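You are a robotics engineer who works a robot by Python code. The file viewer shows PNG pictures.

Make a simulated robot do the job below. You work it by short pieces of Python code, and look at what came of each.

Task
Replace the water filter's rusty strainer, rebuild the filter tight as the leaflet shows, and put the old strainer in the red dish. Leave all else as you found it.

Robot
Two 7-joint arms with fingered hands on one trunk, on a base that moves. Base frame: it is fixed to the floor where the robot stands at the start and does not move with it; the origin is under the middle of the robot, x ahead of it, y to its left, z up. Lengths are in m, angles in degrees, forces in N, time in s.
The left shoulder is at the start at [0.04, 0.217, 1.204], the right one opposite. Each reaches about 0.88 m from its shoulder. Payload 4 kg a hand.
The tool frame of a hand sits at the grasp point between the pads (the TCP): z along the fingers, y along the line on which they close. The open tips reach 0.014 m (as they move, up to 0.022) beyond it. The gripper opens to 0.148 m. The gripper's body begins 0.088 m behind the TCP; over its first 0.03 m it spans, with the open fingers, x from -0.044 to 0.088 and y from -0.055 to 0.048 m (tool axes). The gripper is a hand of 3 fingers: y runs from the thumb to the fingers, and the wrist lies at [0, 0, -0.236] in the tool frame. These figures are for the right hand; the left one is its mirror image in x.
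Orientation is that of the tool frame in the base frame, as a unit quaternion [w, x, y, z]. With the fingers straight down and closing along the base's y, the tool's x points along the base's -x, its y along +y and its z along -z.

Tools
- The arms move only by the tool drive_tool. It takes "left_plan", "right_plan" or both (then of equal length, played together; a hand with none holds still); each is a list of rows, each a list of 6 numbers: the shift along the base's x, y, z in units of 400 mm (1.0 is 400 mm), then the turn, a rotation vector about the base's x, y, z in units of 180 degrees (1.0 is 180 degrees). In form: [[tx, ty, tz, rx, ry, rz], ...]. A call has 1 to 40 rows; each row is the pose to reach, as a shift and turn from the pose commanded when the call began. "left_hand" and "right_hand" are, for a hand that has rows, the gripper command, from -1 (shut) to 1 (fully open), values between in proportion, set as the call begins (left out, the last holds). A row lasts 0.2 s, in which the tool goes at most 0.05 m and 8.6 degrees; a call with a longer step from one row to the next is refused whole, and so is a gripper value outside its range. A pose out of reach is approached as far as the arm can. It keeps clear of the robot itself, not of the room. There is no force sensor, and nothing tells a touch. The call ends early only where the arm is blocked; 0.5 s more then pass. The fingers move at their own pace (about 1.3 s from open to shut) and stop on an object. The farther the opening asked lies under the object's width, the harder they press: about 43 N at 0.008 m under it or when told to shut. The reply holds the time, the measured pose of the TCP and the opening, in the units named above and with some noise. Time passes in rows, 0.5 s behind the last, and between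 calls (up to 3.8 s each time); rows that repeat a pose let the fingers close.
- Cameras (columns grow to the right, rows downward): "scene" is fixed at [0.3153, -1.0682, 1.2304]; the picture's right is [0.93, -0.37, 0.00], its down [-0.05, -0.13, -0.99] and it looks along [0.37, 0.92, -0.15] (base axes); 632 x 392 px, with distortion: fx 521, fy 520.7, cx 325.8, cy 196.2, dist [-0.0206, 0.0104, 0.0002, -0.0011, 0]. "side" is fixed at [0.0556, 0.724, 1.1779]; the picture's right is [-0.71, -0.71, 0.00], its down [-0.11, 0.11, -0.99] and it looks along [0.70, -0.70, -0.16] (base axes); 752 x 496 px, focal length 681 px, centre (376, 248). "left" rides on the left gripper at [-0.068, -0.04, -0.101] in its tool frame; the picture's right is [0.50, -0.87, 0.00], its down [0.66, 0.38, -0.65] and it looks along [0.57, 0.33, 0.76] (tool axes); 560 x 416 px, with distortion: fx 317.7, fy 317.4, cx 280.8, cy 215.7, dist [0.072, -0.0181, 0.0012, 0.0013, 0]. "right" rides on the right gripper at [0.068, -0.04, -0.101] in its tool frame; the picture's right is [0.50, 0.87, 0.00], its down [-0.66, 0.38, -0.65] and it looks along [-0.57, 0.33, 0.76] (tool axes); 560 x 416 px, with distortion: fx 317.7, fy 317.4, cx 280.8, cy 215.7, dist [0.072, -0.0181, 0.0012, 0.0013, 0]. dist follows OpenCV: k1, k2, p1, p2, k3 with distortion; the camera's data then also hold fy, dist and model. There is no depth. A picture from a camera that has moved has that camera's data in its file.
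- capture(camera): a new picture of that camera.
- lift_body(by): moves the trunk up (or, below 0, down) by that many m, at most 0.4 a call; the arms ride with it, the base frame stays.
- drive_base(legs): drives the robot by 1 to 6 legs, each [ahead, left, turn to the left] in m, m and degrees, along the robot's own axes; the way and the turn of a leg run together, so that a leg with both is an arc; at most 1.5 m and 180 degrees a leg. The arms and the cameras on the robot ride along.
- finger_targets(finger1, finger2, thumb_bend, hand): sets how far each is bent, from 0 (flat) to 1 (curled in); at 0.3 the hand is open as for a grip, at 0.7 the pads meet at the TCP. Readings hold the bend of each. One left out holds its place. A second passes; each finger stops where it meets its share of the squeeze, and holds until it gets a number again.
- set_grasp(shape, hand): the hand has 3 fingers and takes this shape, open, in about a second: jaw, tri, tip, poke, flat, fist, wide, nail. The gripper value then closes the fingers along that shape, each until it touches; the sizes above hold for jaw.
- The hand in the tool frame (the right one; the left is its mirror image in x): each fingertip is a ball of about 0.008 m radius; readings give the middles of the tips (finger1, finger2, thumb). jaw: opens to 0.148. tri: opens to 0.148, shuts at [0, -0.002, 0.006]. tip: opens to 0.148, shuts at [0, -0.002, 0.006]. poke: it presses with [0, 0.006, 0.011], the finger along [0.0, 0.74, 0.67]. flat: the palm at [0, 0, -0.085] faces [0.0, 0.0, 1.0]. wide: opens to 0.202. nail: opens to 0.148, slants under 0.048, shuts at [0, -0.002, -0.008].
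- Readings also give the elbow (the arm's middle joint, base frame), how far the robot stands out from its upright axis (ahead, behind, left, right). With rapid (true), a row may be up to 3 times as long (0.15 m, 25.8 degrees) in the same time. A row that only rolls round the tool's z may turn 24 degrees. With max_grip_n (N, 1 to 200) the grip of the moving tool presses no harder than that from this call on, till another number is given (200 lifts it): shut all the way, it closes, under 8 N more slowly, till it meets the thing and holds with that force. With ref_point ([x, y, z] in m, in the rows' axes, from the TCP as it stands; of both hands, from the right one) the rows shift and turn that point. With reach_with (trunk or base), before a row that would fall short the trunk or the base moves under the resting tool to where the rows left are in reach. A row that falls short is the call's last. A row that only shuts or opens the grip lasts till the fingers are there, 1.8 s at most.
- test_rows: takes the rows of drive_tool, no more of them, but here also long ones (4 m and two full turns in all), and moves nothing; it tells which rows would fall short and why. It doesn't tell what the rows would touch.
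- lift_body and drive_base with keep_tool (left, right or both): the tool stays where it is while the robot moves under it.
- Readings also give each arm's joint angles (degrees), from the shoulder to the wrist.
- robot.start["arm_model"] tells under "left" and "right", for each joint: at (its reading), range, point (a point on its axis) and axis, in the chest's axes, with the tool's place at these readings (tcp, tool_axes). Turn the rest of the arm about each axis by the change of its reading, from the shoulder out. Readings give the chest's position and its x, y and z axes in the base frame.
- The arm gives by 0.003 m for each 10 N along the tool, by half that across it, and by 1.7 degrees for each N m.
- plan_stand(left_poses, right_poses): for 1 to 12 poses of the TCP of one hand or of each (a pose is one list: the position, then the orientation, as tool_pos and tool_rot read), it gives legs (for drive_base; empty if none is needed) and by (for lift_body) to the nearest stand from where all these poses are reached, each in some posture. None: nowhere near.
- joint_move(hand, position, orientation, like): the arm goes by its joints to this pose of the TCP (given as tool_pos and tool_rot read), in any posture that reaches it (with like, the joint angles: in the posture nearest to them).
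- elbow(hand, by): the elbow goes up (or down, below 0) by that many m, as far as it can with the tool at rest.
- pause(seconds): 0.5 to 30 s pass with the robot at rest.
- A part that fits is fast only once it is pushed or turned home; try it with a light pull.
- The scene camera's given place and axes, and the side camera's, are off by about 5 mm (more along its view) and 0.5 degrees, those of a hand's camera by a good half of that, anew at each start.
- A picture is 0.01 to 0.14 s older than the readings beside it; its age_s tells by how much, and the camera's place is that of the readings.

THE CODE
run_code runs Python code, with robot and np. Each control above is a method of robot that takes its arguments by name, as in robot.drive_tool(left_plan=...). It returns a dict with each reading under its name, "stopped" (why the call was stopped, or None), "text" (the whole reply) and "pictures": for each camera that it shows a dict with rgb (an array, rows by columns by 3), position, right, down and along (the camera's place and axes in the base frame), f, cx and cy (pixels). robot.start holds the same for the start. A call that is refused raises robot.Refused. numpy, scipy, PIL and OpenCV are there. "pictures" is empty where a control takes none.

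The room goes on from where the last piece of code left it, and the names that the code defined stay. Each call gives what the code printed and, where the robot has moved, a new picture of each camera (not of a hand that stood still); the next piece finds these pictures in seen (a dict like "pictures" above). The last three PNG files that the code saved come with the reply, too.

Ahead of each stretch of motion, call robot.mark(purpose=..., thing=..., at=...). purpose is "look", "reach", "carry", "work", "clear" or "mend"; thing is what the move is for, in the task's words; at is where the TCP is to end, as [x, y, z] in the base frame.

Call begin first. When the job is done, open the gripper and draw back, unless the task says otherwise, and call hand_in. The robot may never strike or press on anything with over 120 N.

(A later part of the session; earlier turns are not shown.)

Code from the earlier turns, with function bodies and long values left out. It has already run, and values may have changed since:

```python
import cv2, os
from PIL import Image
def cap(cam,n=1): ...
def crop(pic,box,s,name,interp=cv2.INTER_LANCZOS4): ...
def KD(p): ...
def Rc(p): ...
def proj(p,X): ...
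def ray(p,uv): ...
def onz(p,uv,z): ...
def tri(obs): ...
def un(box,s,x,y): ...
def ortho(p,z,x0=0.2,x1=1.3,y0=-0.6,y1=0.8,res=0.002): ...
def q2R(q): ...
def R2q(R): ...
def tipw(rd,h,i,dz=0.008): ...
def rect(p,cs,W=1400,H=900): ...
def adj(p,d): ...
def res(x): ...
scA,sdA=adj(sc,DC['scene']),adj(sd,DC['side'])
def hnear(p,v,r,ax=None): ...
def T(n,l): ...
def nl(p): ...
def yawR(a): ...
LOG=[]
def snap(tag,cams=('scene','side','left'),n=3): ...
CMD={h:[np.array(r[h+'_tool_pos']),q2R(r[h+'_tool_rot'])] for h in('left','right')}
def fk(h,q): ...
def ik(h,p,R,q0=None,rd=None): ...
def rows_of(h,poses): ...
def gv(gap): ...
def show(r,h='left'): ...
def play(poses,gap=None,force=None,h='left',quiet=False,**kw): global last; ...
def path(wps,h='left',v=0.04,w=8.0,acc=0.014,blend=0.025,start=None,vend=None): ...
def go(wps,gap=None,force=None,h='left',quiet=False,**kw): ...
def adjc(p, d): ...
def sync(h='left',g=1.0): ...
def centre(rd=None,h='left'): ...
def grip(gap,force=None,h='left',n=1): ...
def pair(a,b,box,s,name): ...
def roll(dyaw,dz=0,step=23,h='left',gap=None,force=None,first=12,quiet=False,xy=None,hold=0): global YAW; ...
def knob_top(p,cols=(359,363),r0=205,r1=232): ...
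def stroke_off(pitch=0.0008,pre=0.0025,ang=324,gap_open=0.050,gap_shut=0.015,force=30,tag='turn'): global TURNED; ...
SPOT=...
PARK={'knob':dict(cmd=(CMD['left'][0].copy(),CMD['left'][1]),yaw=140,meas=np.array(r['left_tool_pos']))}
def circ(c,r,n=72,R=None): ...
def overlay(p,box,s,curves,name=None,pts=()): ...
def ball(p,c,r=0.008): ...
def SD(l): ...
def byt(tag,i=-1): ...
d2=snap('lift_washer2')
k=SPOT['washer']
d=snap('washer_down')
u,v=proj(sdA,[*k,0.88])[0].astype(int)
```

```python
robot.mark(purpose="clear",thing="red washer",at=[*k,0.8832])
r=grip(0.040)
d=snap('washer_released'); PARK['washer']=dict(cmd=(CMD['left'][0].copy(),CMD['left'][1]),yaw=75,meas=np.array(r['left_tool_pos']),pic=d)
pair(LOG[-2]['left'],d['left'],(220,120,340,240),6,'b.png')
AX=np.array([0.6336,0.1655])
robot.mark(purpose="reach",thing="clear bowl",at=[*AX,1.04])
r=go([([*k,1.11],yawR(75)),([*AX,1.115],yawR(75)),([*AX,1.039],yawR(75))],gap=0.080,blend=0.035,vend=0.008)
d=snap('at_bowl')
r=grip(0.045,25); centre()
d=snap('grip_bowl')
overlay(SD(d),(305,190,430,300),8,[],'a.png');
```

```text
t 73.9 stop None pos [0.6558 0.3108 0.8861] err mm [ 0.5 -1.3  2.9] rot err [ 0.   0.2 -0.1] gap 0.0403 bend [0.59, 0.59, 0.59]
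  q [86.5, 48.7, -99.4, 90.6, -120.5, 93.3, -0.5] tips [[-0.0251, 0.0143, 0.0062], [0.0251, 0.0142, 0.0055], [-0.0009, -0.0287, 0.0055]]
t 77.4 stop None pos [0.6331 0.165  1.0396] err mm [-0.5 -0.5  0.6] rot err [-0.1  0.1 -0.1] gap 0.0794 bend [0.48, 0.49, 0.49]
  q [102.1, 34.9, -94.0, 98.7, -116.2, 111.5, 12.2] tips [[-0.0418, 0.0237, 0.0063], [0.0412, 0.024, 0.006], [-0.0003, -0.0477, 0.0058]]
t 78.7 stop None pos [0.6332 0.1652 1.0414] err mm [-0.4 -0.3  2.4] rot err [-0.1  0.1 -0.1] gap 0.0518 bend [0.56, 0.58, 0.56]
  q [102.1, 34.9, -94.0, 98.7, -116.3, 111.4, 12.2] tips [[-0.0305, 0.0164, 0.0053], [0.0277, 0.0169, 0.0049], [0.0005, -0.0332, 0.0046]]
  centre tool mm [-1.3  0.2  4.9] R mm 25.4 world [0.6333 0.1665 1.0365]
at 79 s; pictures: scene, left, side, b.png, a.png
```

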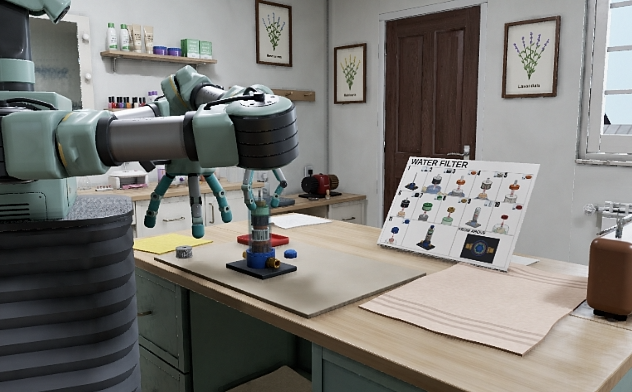

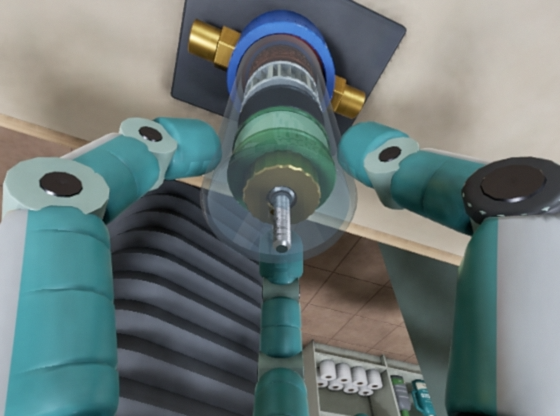

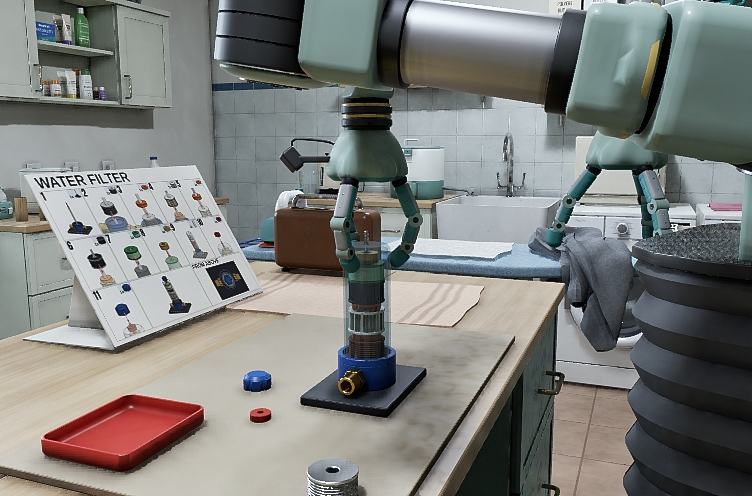

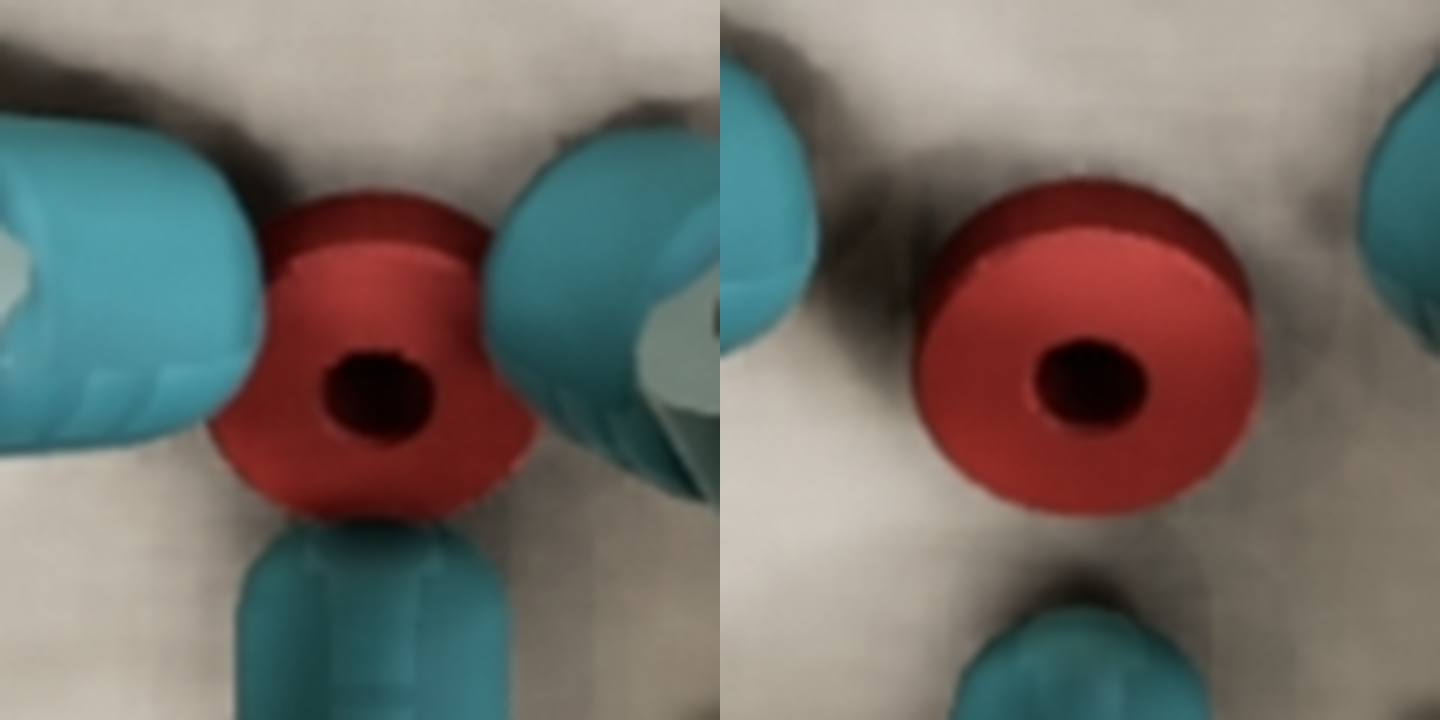

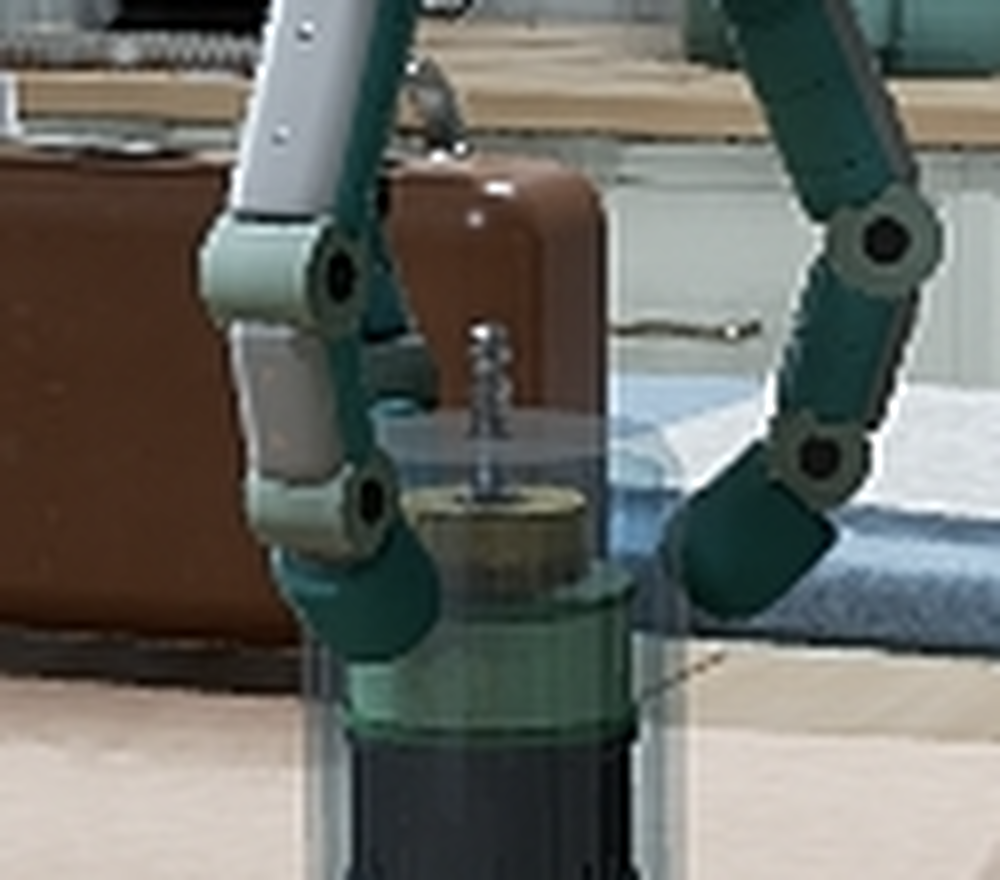

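```python
robot.mark(purpose="carry",thing="clear bowl",at=[*SPOT['bowl'],1.0])
r=go([([*AX,1.064],yawR(75))],v=0.008,acc=0.004); centre()
d=snap('lift_bowl')
pair(LOG[-2]['side'],d['side'],(325,200,410,390),6,'a.png')
```

```text
t 80.5 stop None pos [0.6348 0.1646 1.0672] err mm [ 1.2 -0.9  3.2] rot err [-0.1  0.1 -0.1] gap 0.0517 bend [0.56, 0.58, 0.56]
  q [105.0, 34.4, -93.9, 97.2, -114.8, 113.8, 10.2] tips [[-0.0305, 0.0164, 0.0053], [0.0274, 0.0164, 0.0049], [0.0005, -0.0332, 0.0046]]
  centre tool mm [-1.6  0.   4.9] R mm 25.3 world [0.6352 0.1661 1.0623]
at 81 s; pictures: scene, left, side, a.png
```

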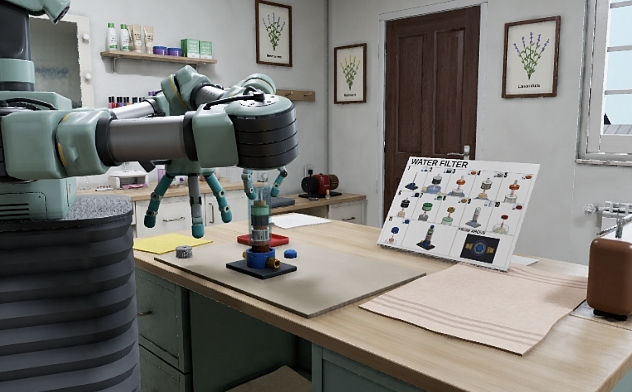

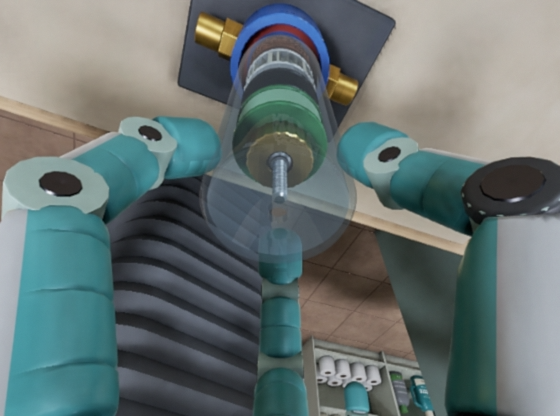

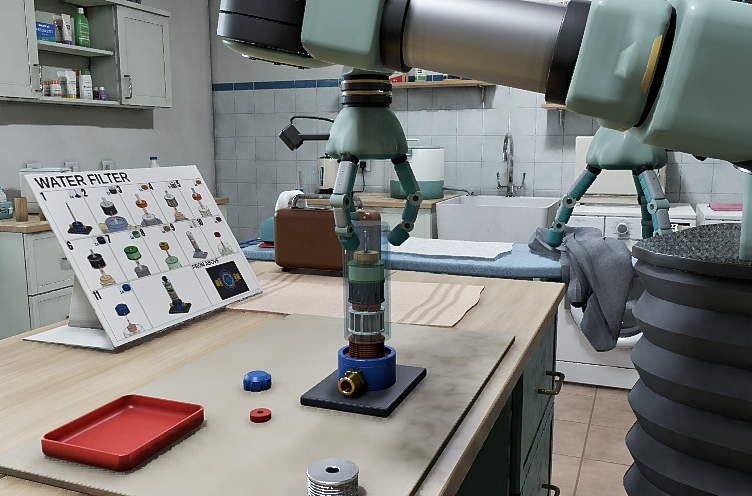

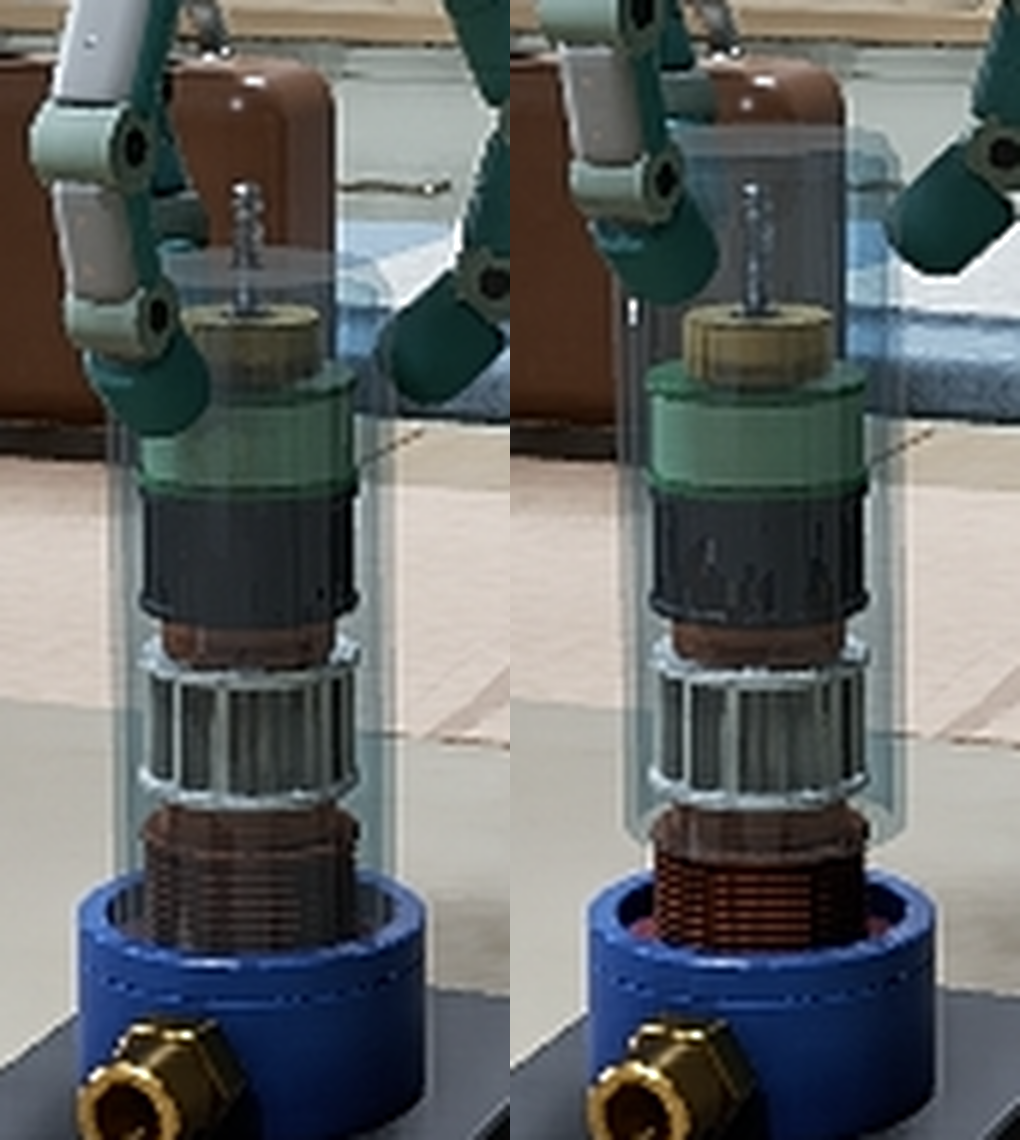

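```python
k=SPOT['bowl']
ps=path([([*AX,1.235],yawR(75)),([*k,1.225],yawR(75)),([*k,0.9995],yawR(75))],v=0.028,acc=0.010,blend=0.028,vend=0.007)
print(len(ps),robot.test_rows(left_plan=rows_of('left',ps))['text'],ik('left',[*k,1.0],yawR(75)))
r=play(ps)
d=snap('bowl_down',('scene','side','left','right'))
u,v=proj(sdA,[*k,0.93])[0].astype(int); crop(d['side'],(u-60,v-100,u+60,v+70),6,'a.png')
crop(d['right'],(200,200,420,416),4,'b.png')
```

```text
23 every row is in reach
left fingertips at the last pose, as now bent (base frame): [[0.658, 0.046, 0.996], [0.644, -0.01, 0.995], [0.699, 0.004, 0.995]] (array([  96.2,   11.4,  -94.3,   78.6, -117.5,  106.9,   18. ]), 0.0)
t 86.4 stop None pos [0.6673 0.0128 1.0002] err mm [ 0.8 -0.4  0.7] rot err [-0.1  0.1 -0.1] gap 0.0517 bend [0.56, 0.58, 0.56]
  q [95.6, 11.7, -92.7, 79.6, -119.3, 108.6, 17.9] tips [[-0.0305, 0.0164, 0.0053], [0.0274, 0.0164, 0.0049], [0.0005, -0.0332, 0.0046]]
at 86 s; pictures: scene, left, side, a.png, b.png
```

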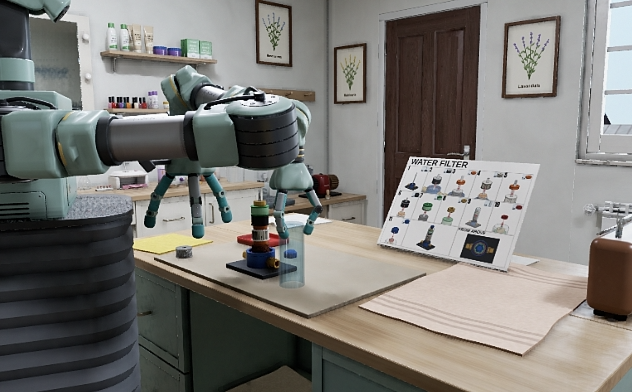

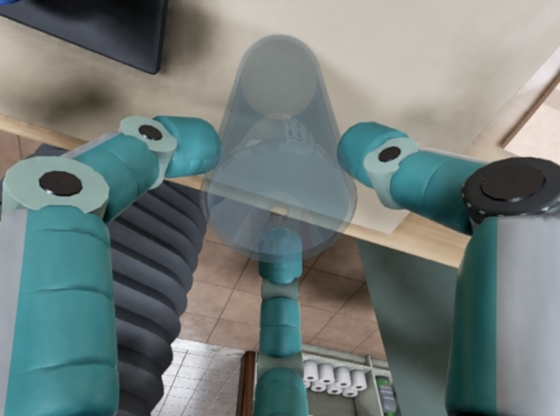

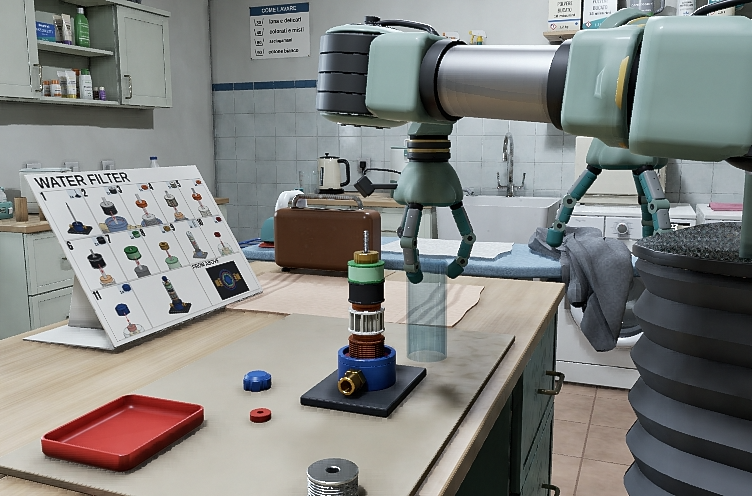

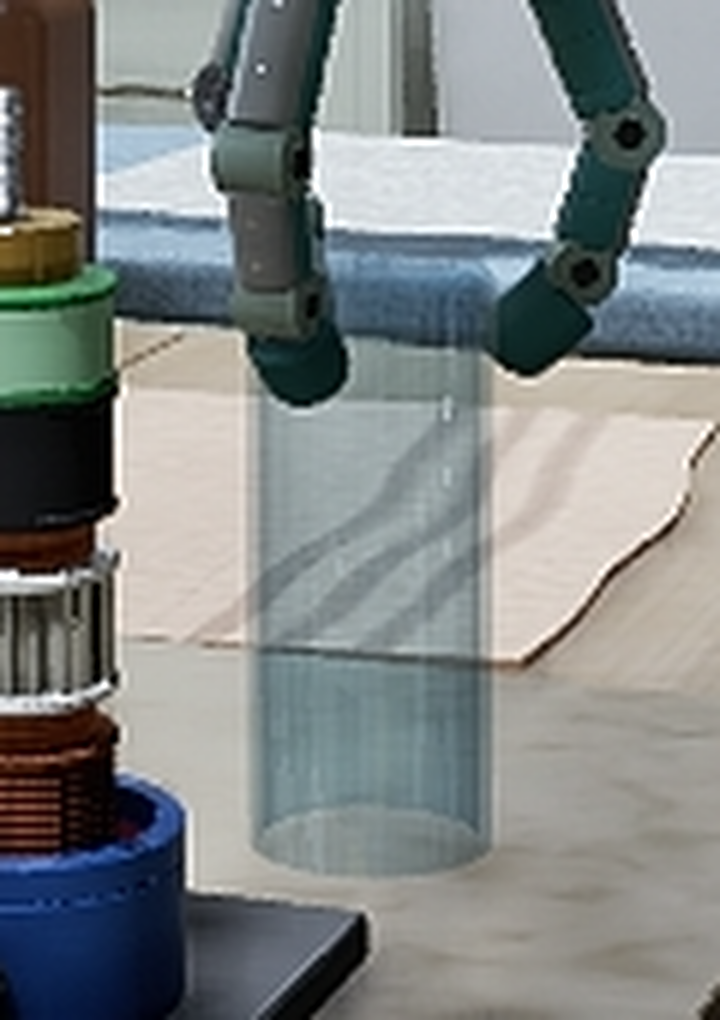

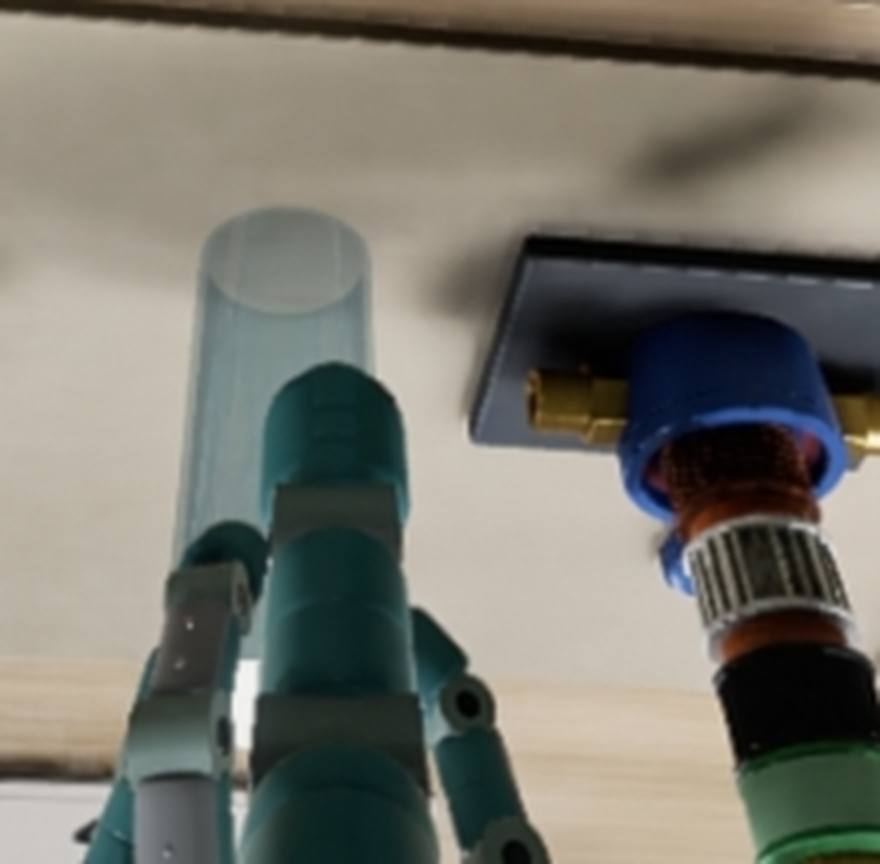

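```python
r=go([([*k,0.996],yawR(75))],v=0.003,acc=0.003)
d=snap('bowl_down2',('scene','side','left','right'))
pair(LOG[-2]['side'],d['side'],(400,240,470,370),8,'a.png')
```

```text
t 87.0 stop None pos [0.6668 0.0141 0.9982] err mm [0.3 0.9 2.2] rot err [-0.1  0.1 -0.1] gap 0.0517 bend [0.56, 0.58, 0.56]
  q [95.4, 11.7, -92.8, 79.7, -119.4, 108.4, 18.1] tips [[-0.0305, 0.0164, 0.0053], [0.0274, 0.0164, 0.0049], [0.0005, -0.0332, 0.0046]]
at 87 s; pictures: scene, side, a.png
```

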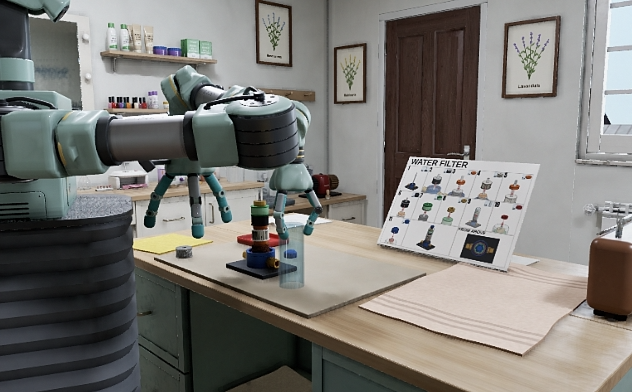

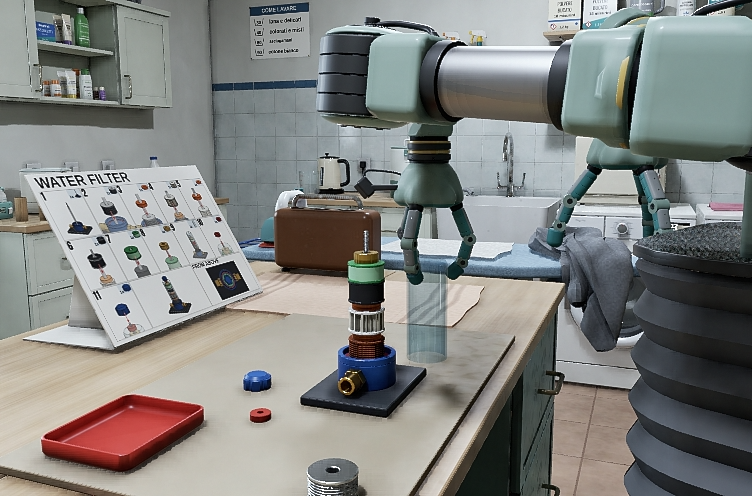

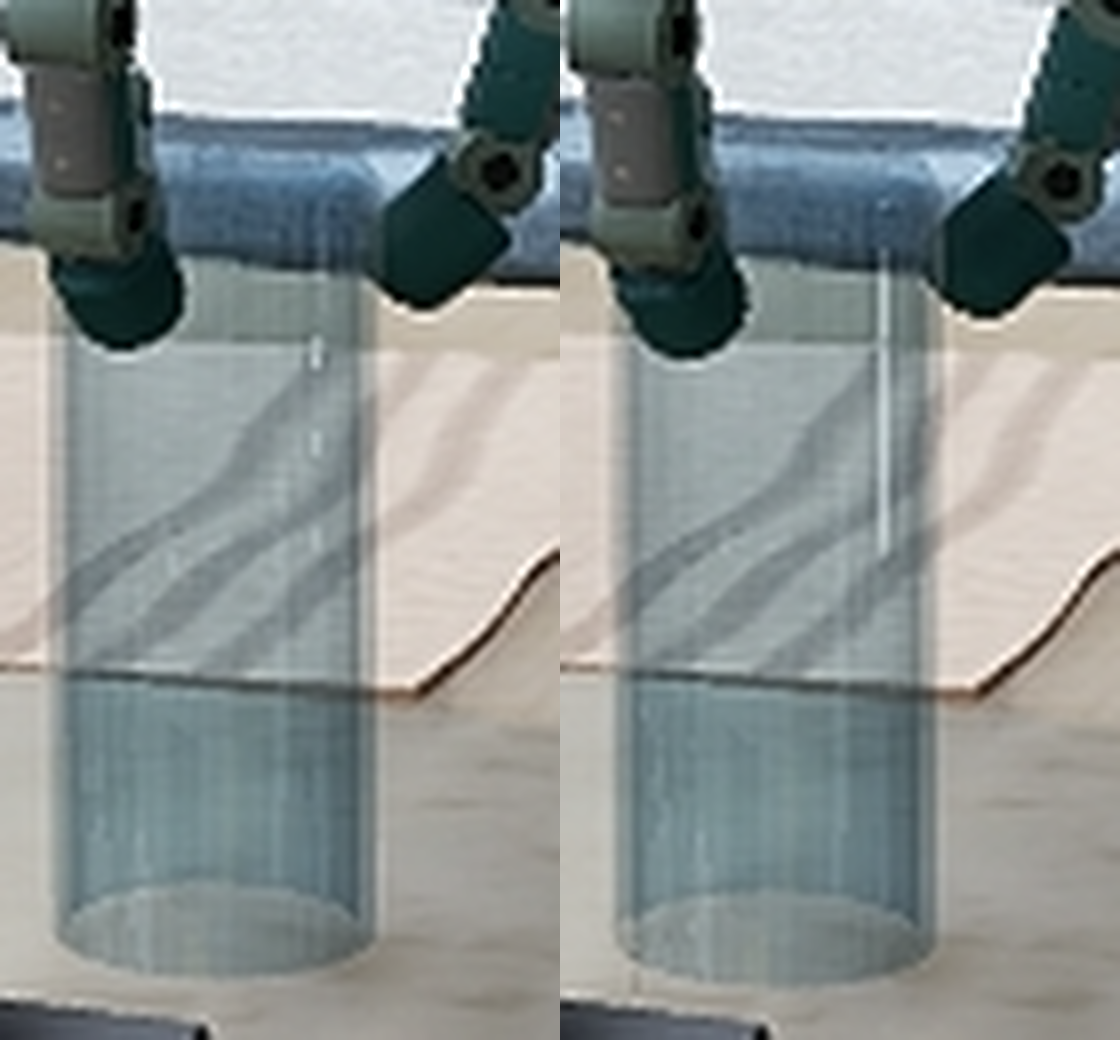

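```python
robot.mark(purpose="clear",thing="clear bowl",at=[*k,1.06])
r=grip(0.078); d=snap('bowl_released'); PARK['bowl']=dict(cmd=(CMD['left'][0].copy(),CMD['left'][1]),yaw=75,meas=np.array(r['left_tool_pos']),pic=d)
r=go([([*k,1.05],yawR(75))],quiet=True,vend=0.03,acc=0.02)
robot.mark(purpose="reach",thing="brass nut",at=[*AX,1.048])
wps=[([*k,1.115],yawR(35)),([*AX,1.115],yawR(-60)),([*AX,1.0475],yawR(-88))]
try:
    r=go(wps,gap=0.048,blend=0.035,vend=0.008,w=18)
except robot.Refused as e:
    print('refused',e); r=go(wps,gap=0.048,blend=0.035,vend=0.008)
YAW=-88
d=snap('at_nut')
overlay(SD(d),(320,200,415,290),10,[],'a.png'); crop(d['left'],(160,40,400,280),4,'b.png')
```

```text
t 88.2 stop None pos [0.667  0.0121 0.9964] err mm [ 0.5 -1.1  0.4] rot err [-0.1  0.1 -0.1] gap 0.0775 bend [0.49, 0.49, 0.49]
  q [95.3, 11.7, -92.8, 79.7, -119.5, 108.3, 18.1] tips [[-0.0414, 0.0229, 0.0064], [0.0407, 0.0234, 0.0063], [-0.0003, -0.0466, 0.0071]]
refused row 2 steps farther than a row can; nothing moved
t 94.6 stop None pos [0.6347 0.1641 1.0485] err mm [ 1.1 -1.4  1. ] rot err [-0.1  0.1 -0.1] gap 0.047 bend [0.57, 0.57, 0.57]
  q [110.7, 33.6, -106.2, 98.0, -104.5, 100.2, -147.8] tips [[-0.0265, 0.0161, 0.0061], [0.0279, 0.0156, 0.0062], [0.0011, -0.0319, 0.0071]]
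at 95 s; pictures: scene, left, side, a.png, b.png
```

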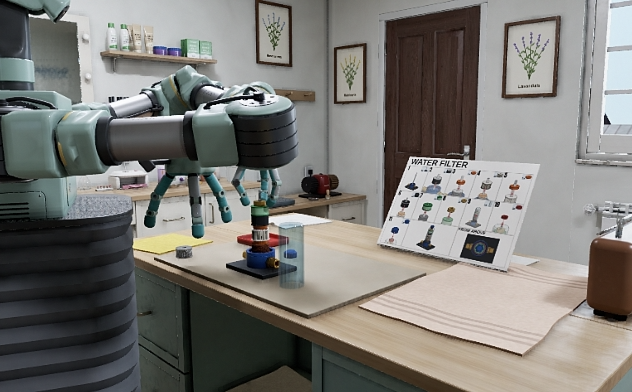

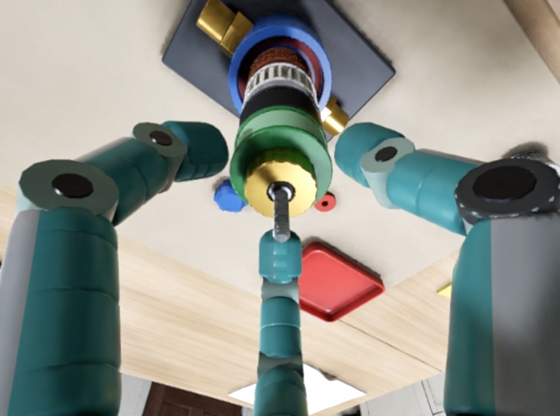

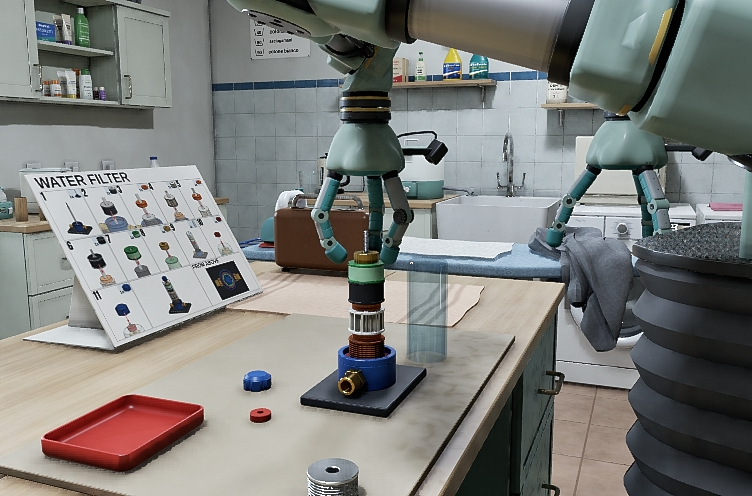

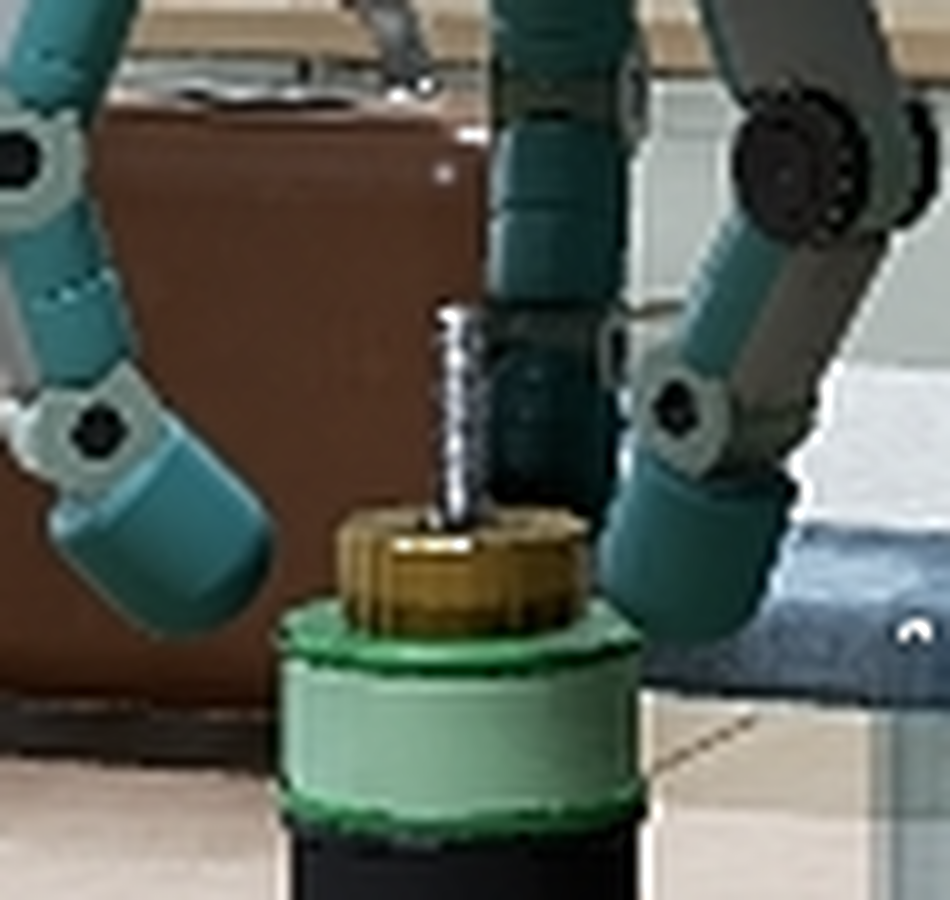

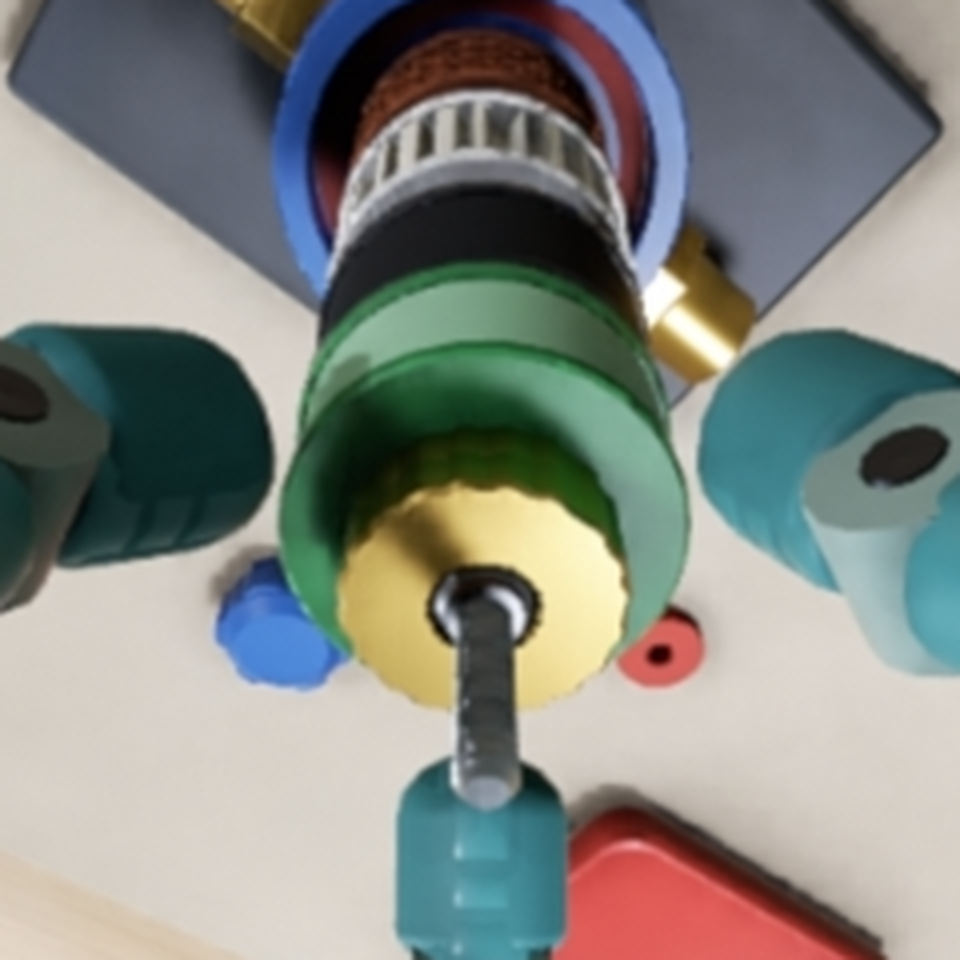

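```python
r=grip(0.012,38); centre()
d=snap('grip_nut')
robot.mark(purpose="work",thing="brass nut",at=[*AX,1.05])
r=roll(20,0,first=5); centre()
d=snap('nut1')
pair(LOG[-2]['side'],d['side'],(295,215,435,425),4,'a.png'); pair(LOG[-2]['left'],d['left'],(210,90,350,250),5,'b.png')
```

```text
t 96.1 stop None pos [0.6345 0.1649 1.0469] err mm [ 0.9 -0.6 -0.6] rot err [-0.2  0.2  0.1] gap 0.0228 bend [0.65, 0.64, 0.64]
  q [110.6, 33.7, -106.2, 98.1, -104.5, 100.1, -147.6] tips [[-0.0148, 0.0103, 0.0065], [0.0172, 0.01, 0.0044], [-0.0001, -0.0185, 0.0042]]
  centre tool mm [1.1 0.3 5. ] R mm 10.8 world [0.6347 0.166  1.0419]
t 97.3 stop None pos [0.6346 0.1644 1.0472] err mm [ 1.  -1.1 -0.3] rot err [-0.   0.2 -0.2] gap 0.0228 bend [0.65, 0.65, 0.64]
  q [109.8, 33.7, -105.0, 97.9, -105.7, 101.4, -128.3] tips [[-0.0175, 0.0063, 0.0051], [0.0136, 0.0138, 0.0048], [-0.0001, -0.0185, 0.0042]]
  centre tool mm [0.4 0.3 4.7] R mm 10.9 world [0.6348 0.1649 1.0425]
at 97 s; pictures: scene, left, side, a.png, b.png
```

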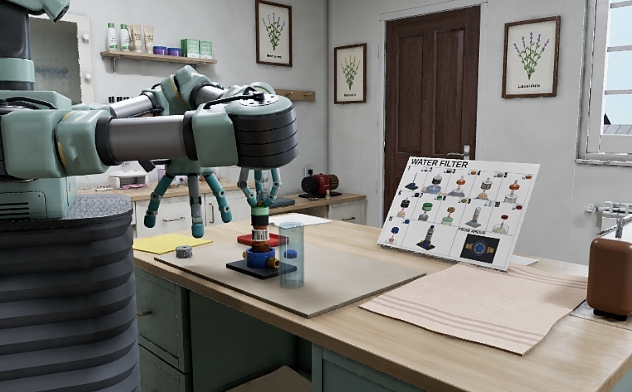

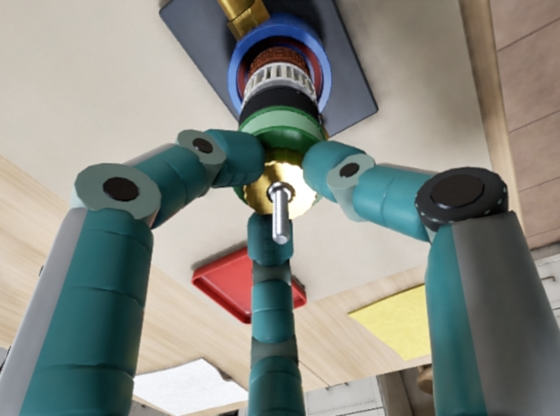

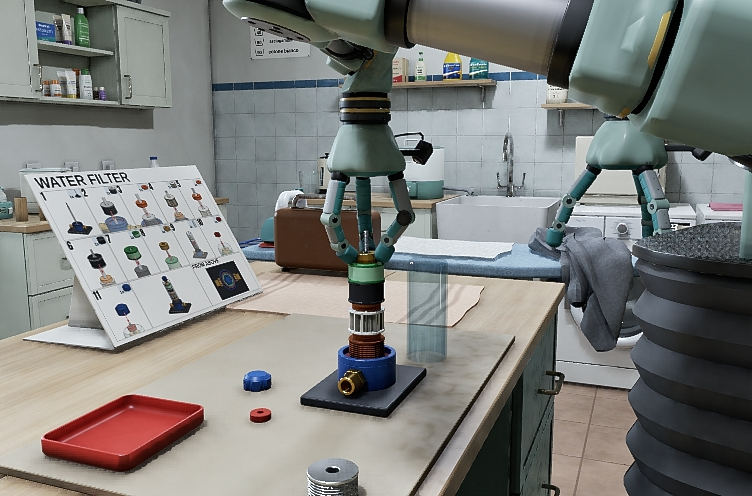

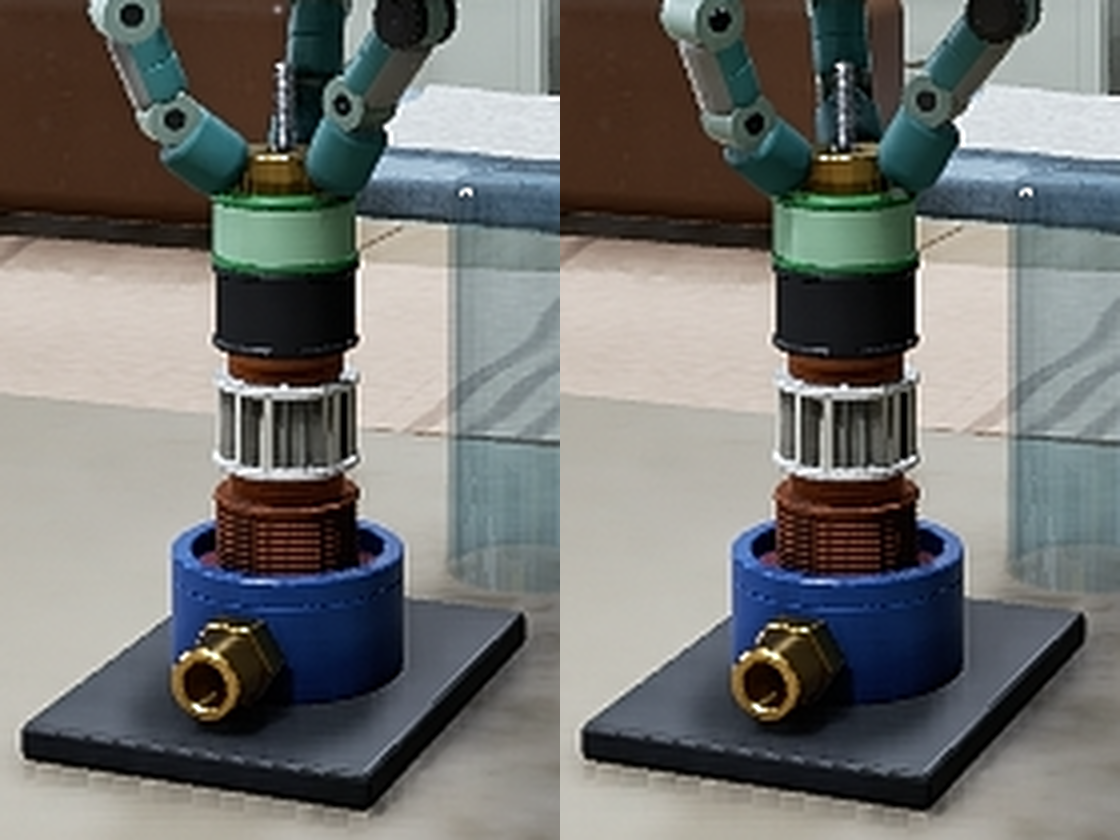

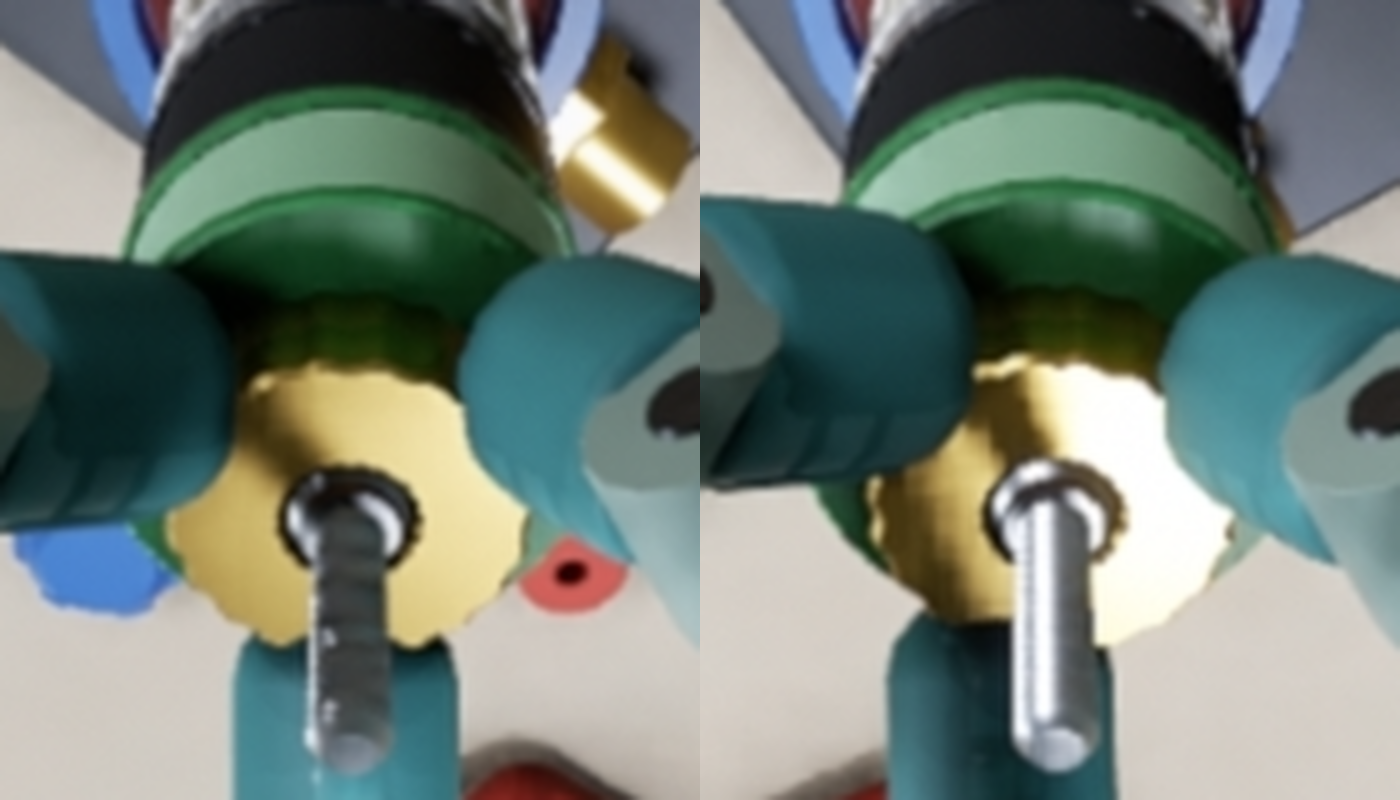

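```python
r=roll(30,0,first=6); centre()
d=snap('nut2')
def multi(ps,box,s,name):
    x0,y0,x1,y1=box
    Image.fromarray(np.hstack([cv2.resize(np.ascontiguousarray(p['rgb'][y0:y1,x0:x1]),None,fx=s,fy=s,interpolation=cv2.INTER_LANCZOS4) for p in ps])).save(name)
multi([l['side'] for l in LOG[-3:]],(340,235,395,290),9,'a.png'); multi([l['left'] for l in LOG[-3:]],(230,120,330,250),5,'b.png')
```

```text
t 98.7 stop None pos [0.6385 0.161  1.0494] err mm [ 4.9 -4.5  1.9] rot err [ 0.1 -0.5  0.2] gap 0.0233 bend [0.71, 0.61, 0.64]
  q [108.7, 33.8, -102.8, 98.2, -108.1, 103.2, -97.8] tips [[-0.0013, 0.0147, 0.0014], [0.026, 0.0027, 0.0058], [-0.0001, -0.0185, 0.0042]]
  centre tool mm [ 7.8 -1.6  3.8] R mm 10.7 world [0.6314 0.1645 1.0455]
at 99 s; pictures: scene, left, side, a.png, b.png
```

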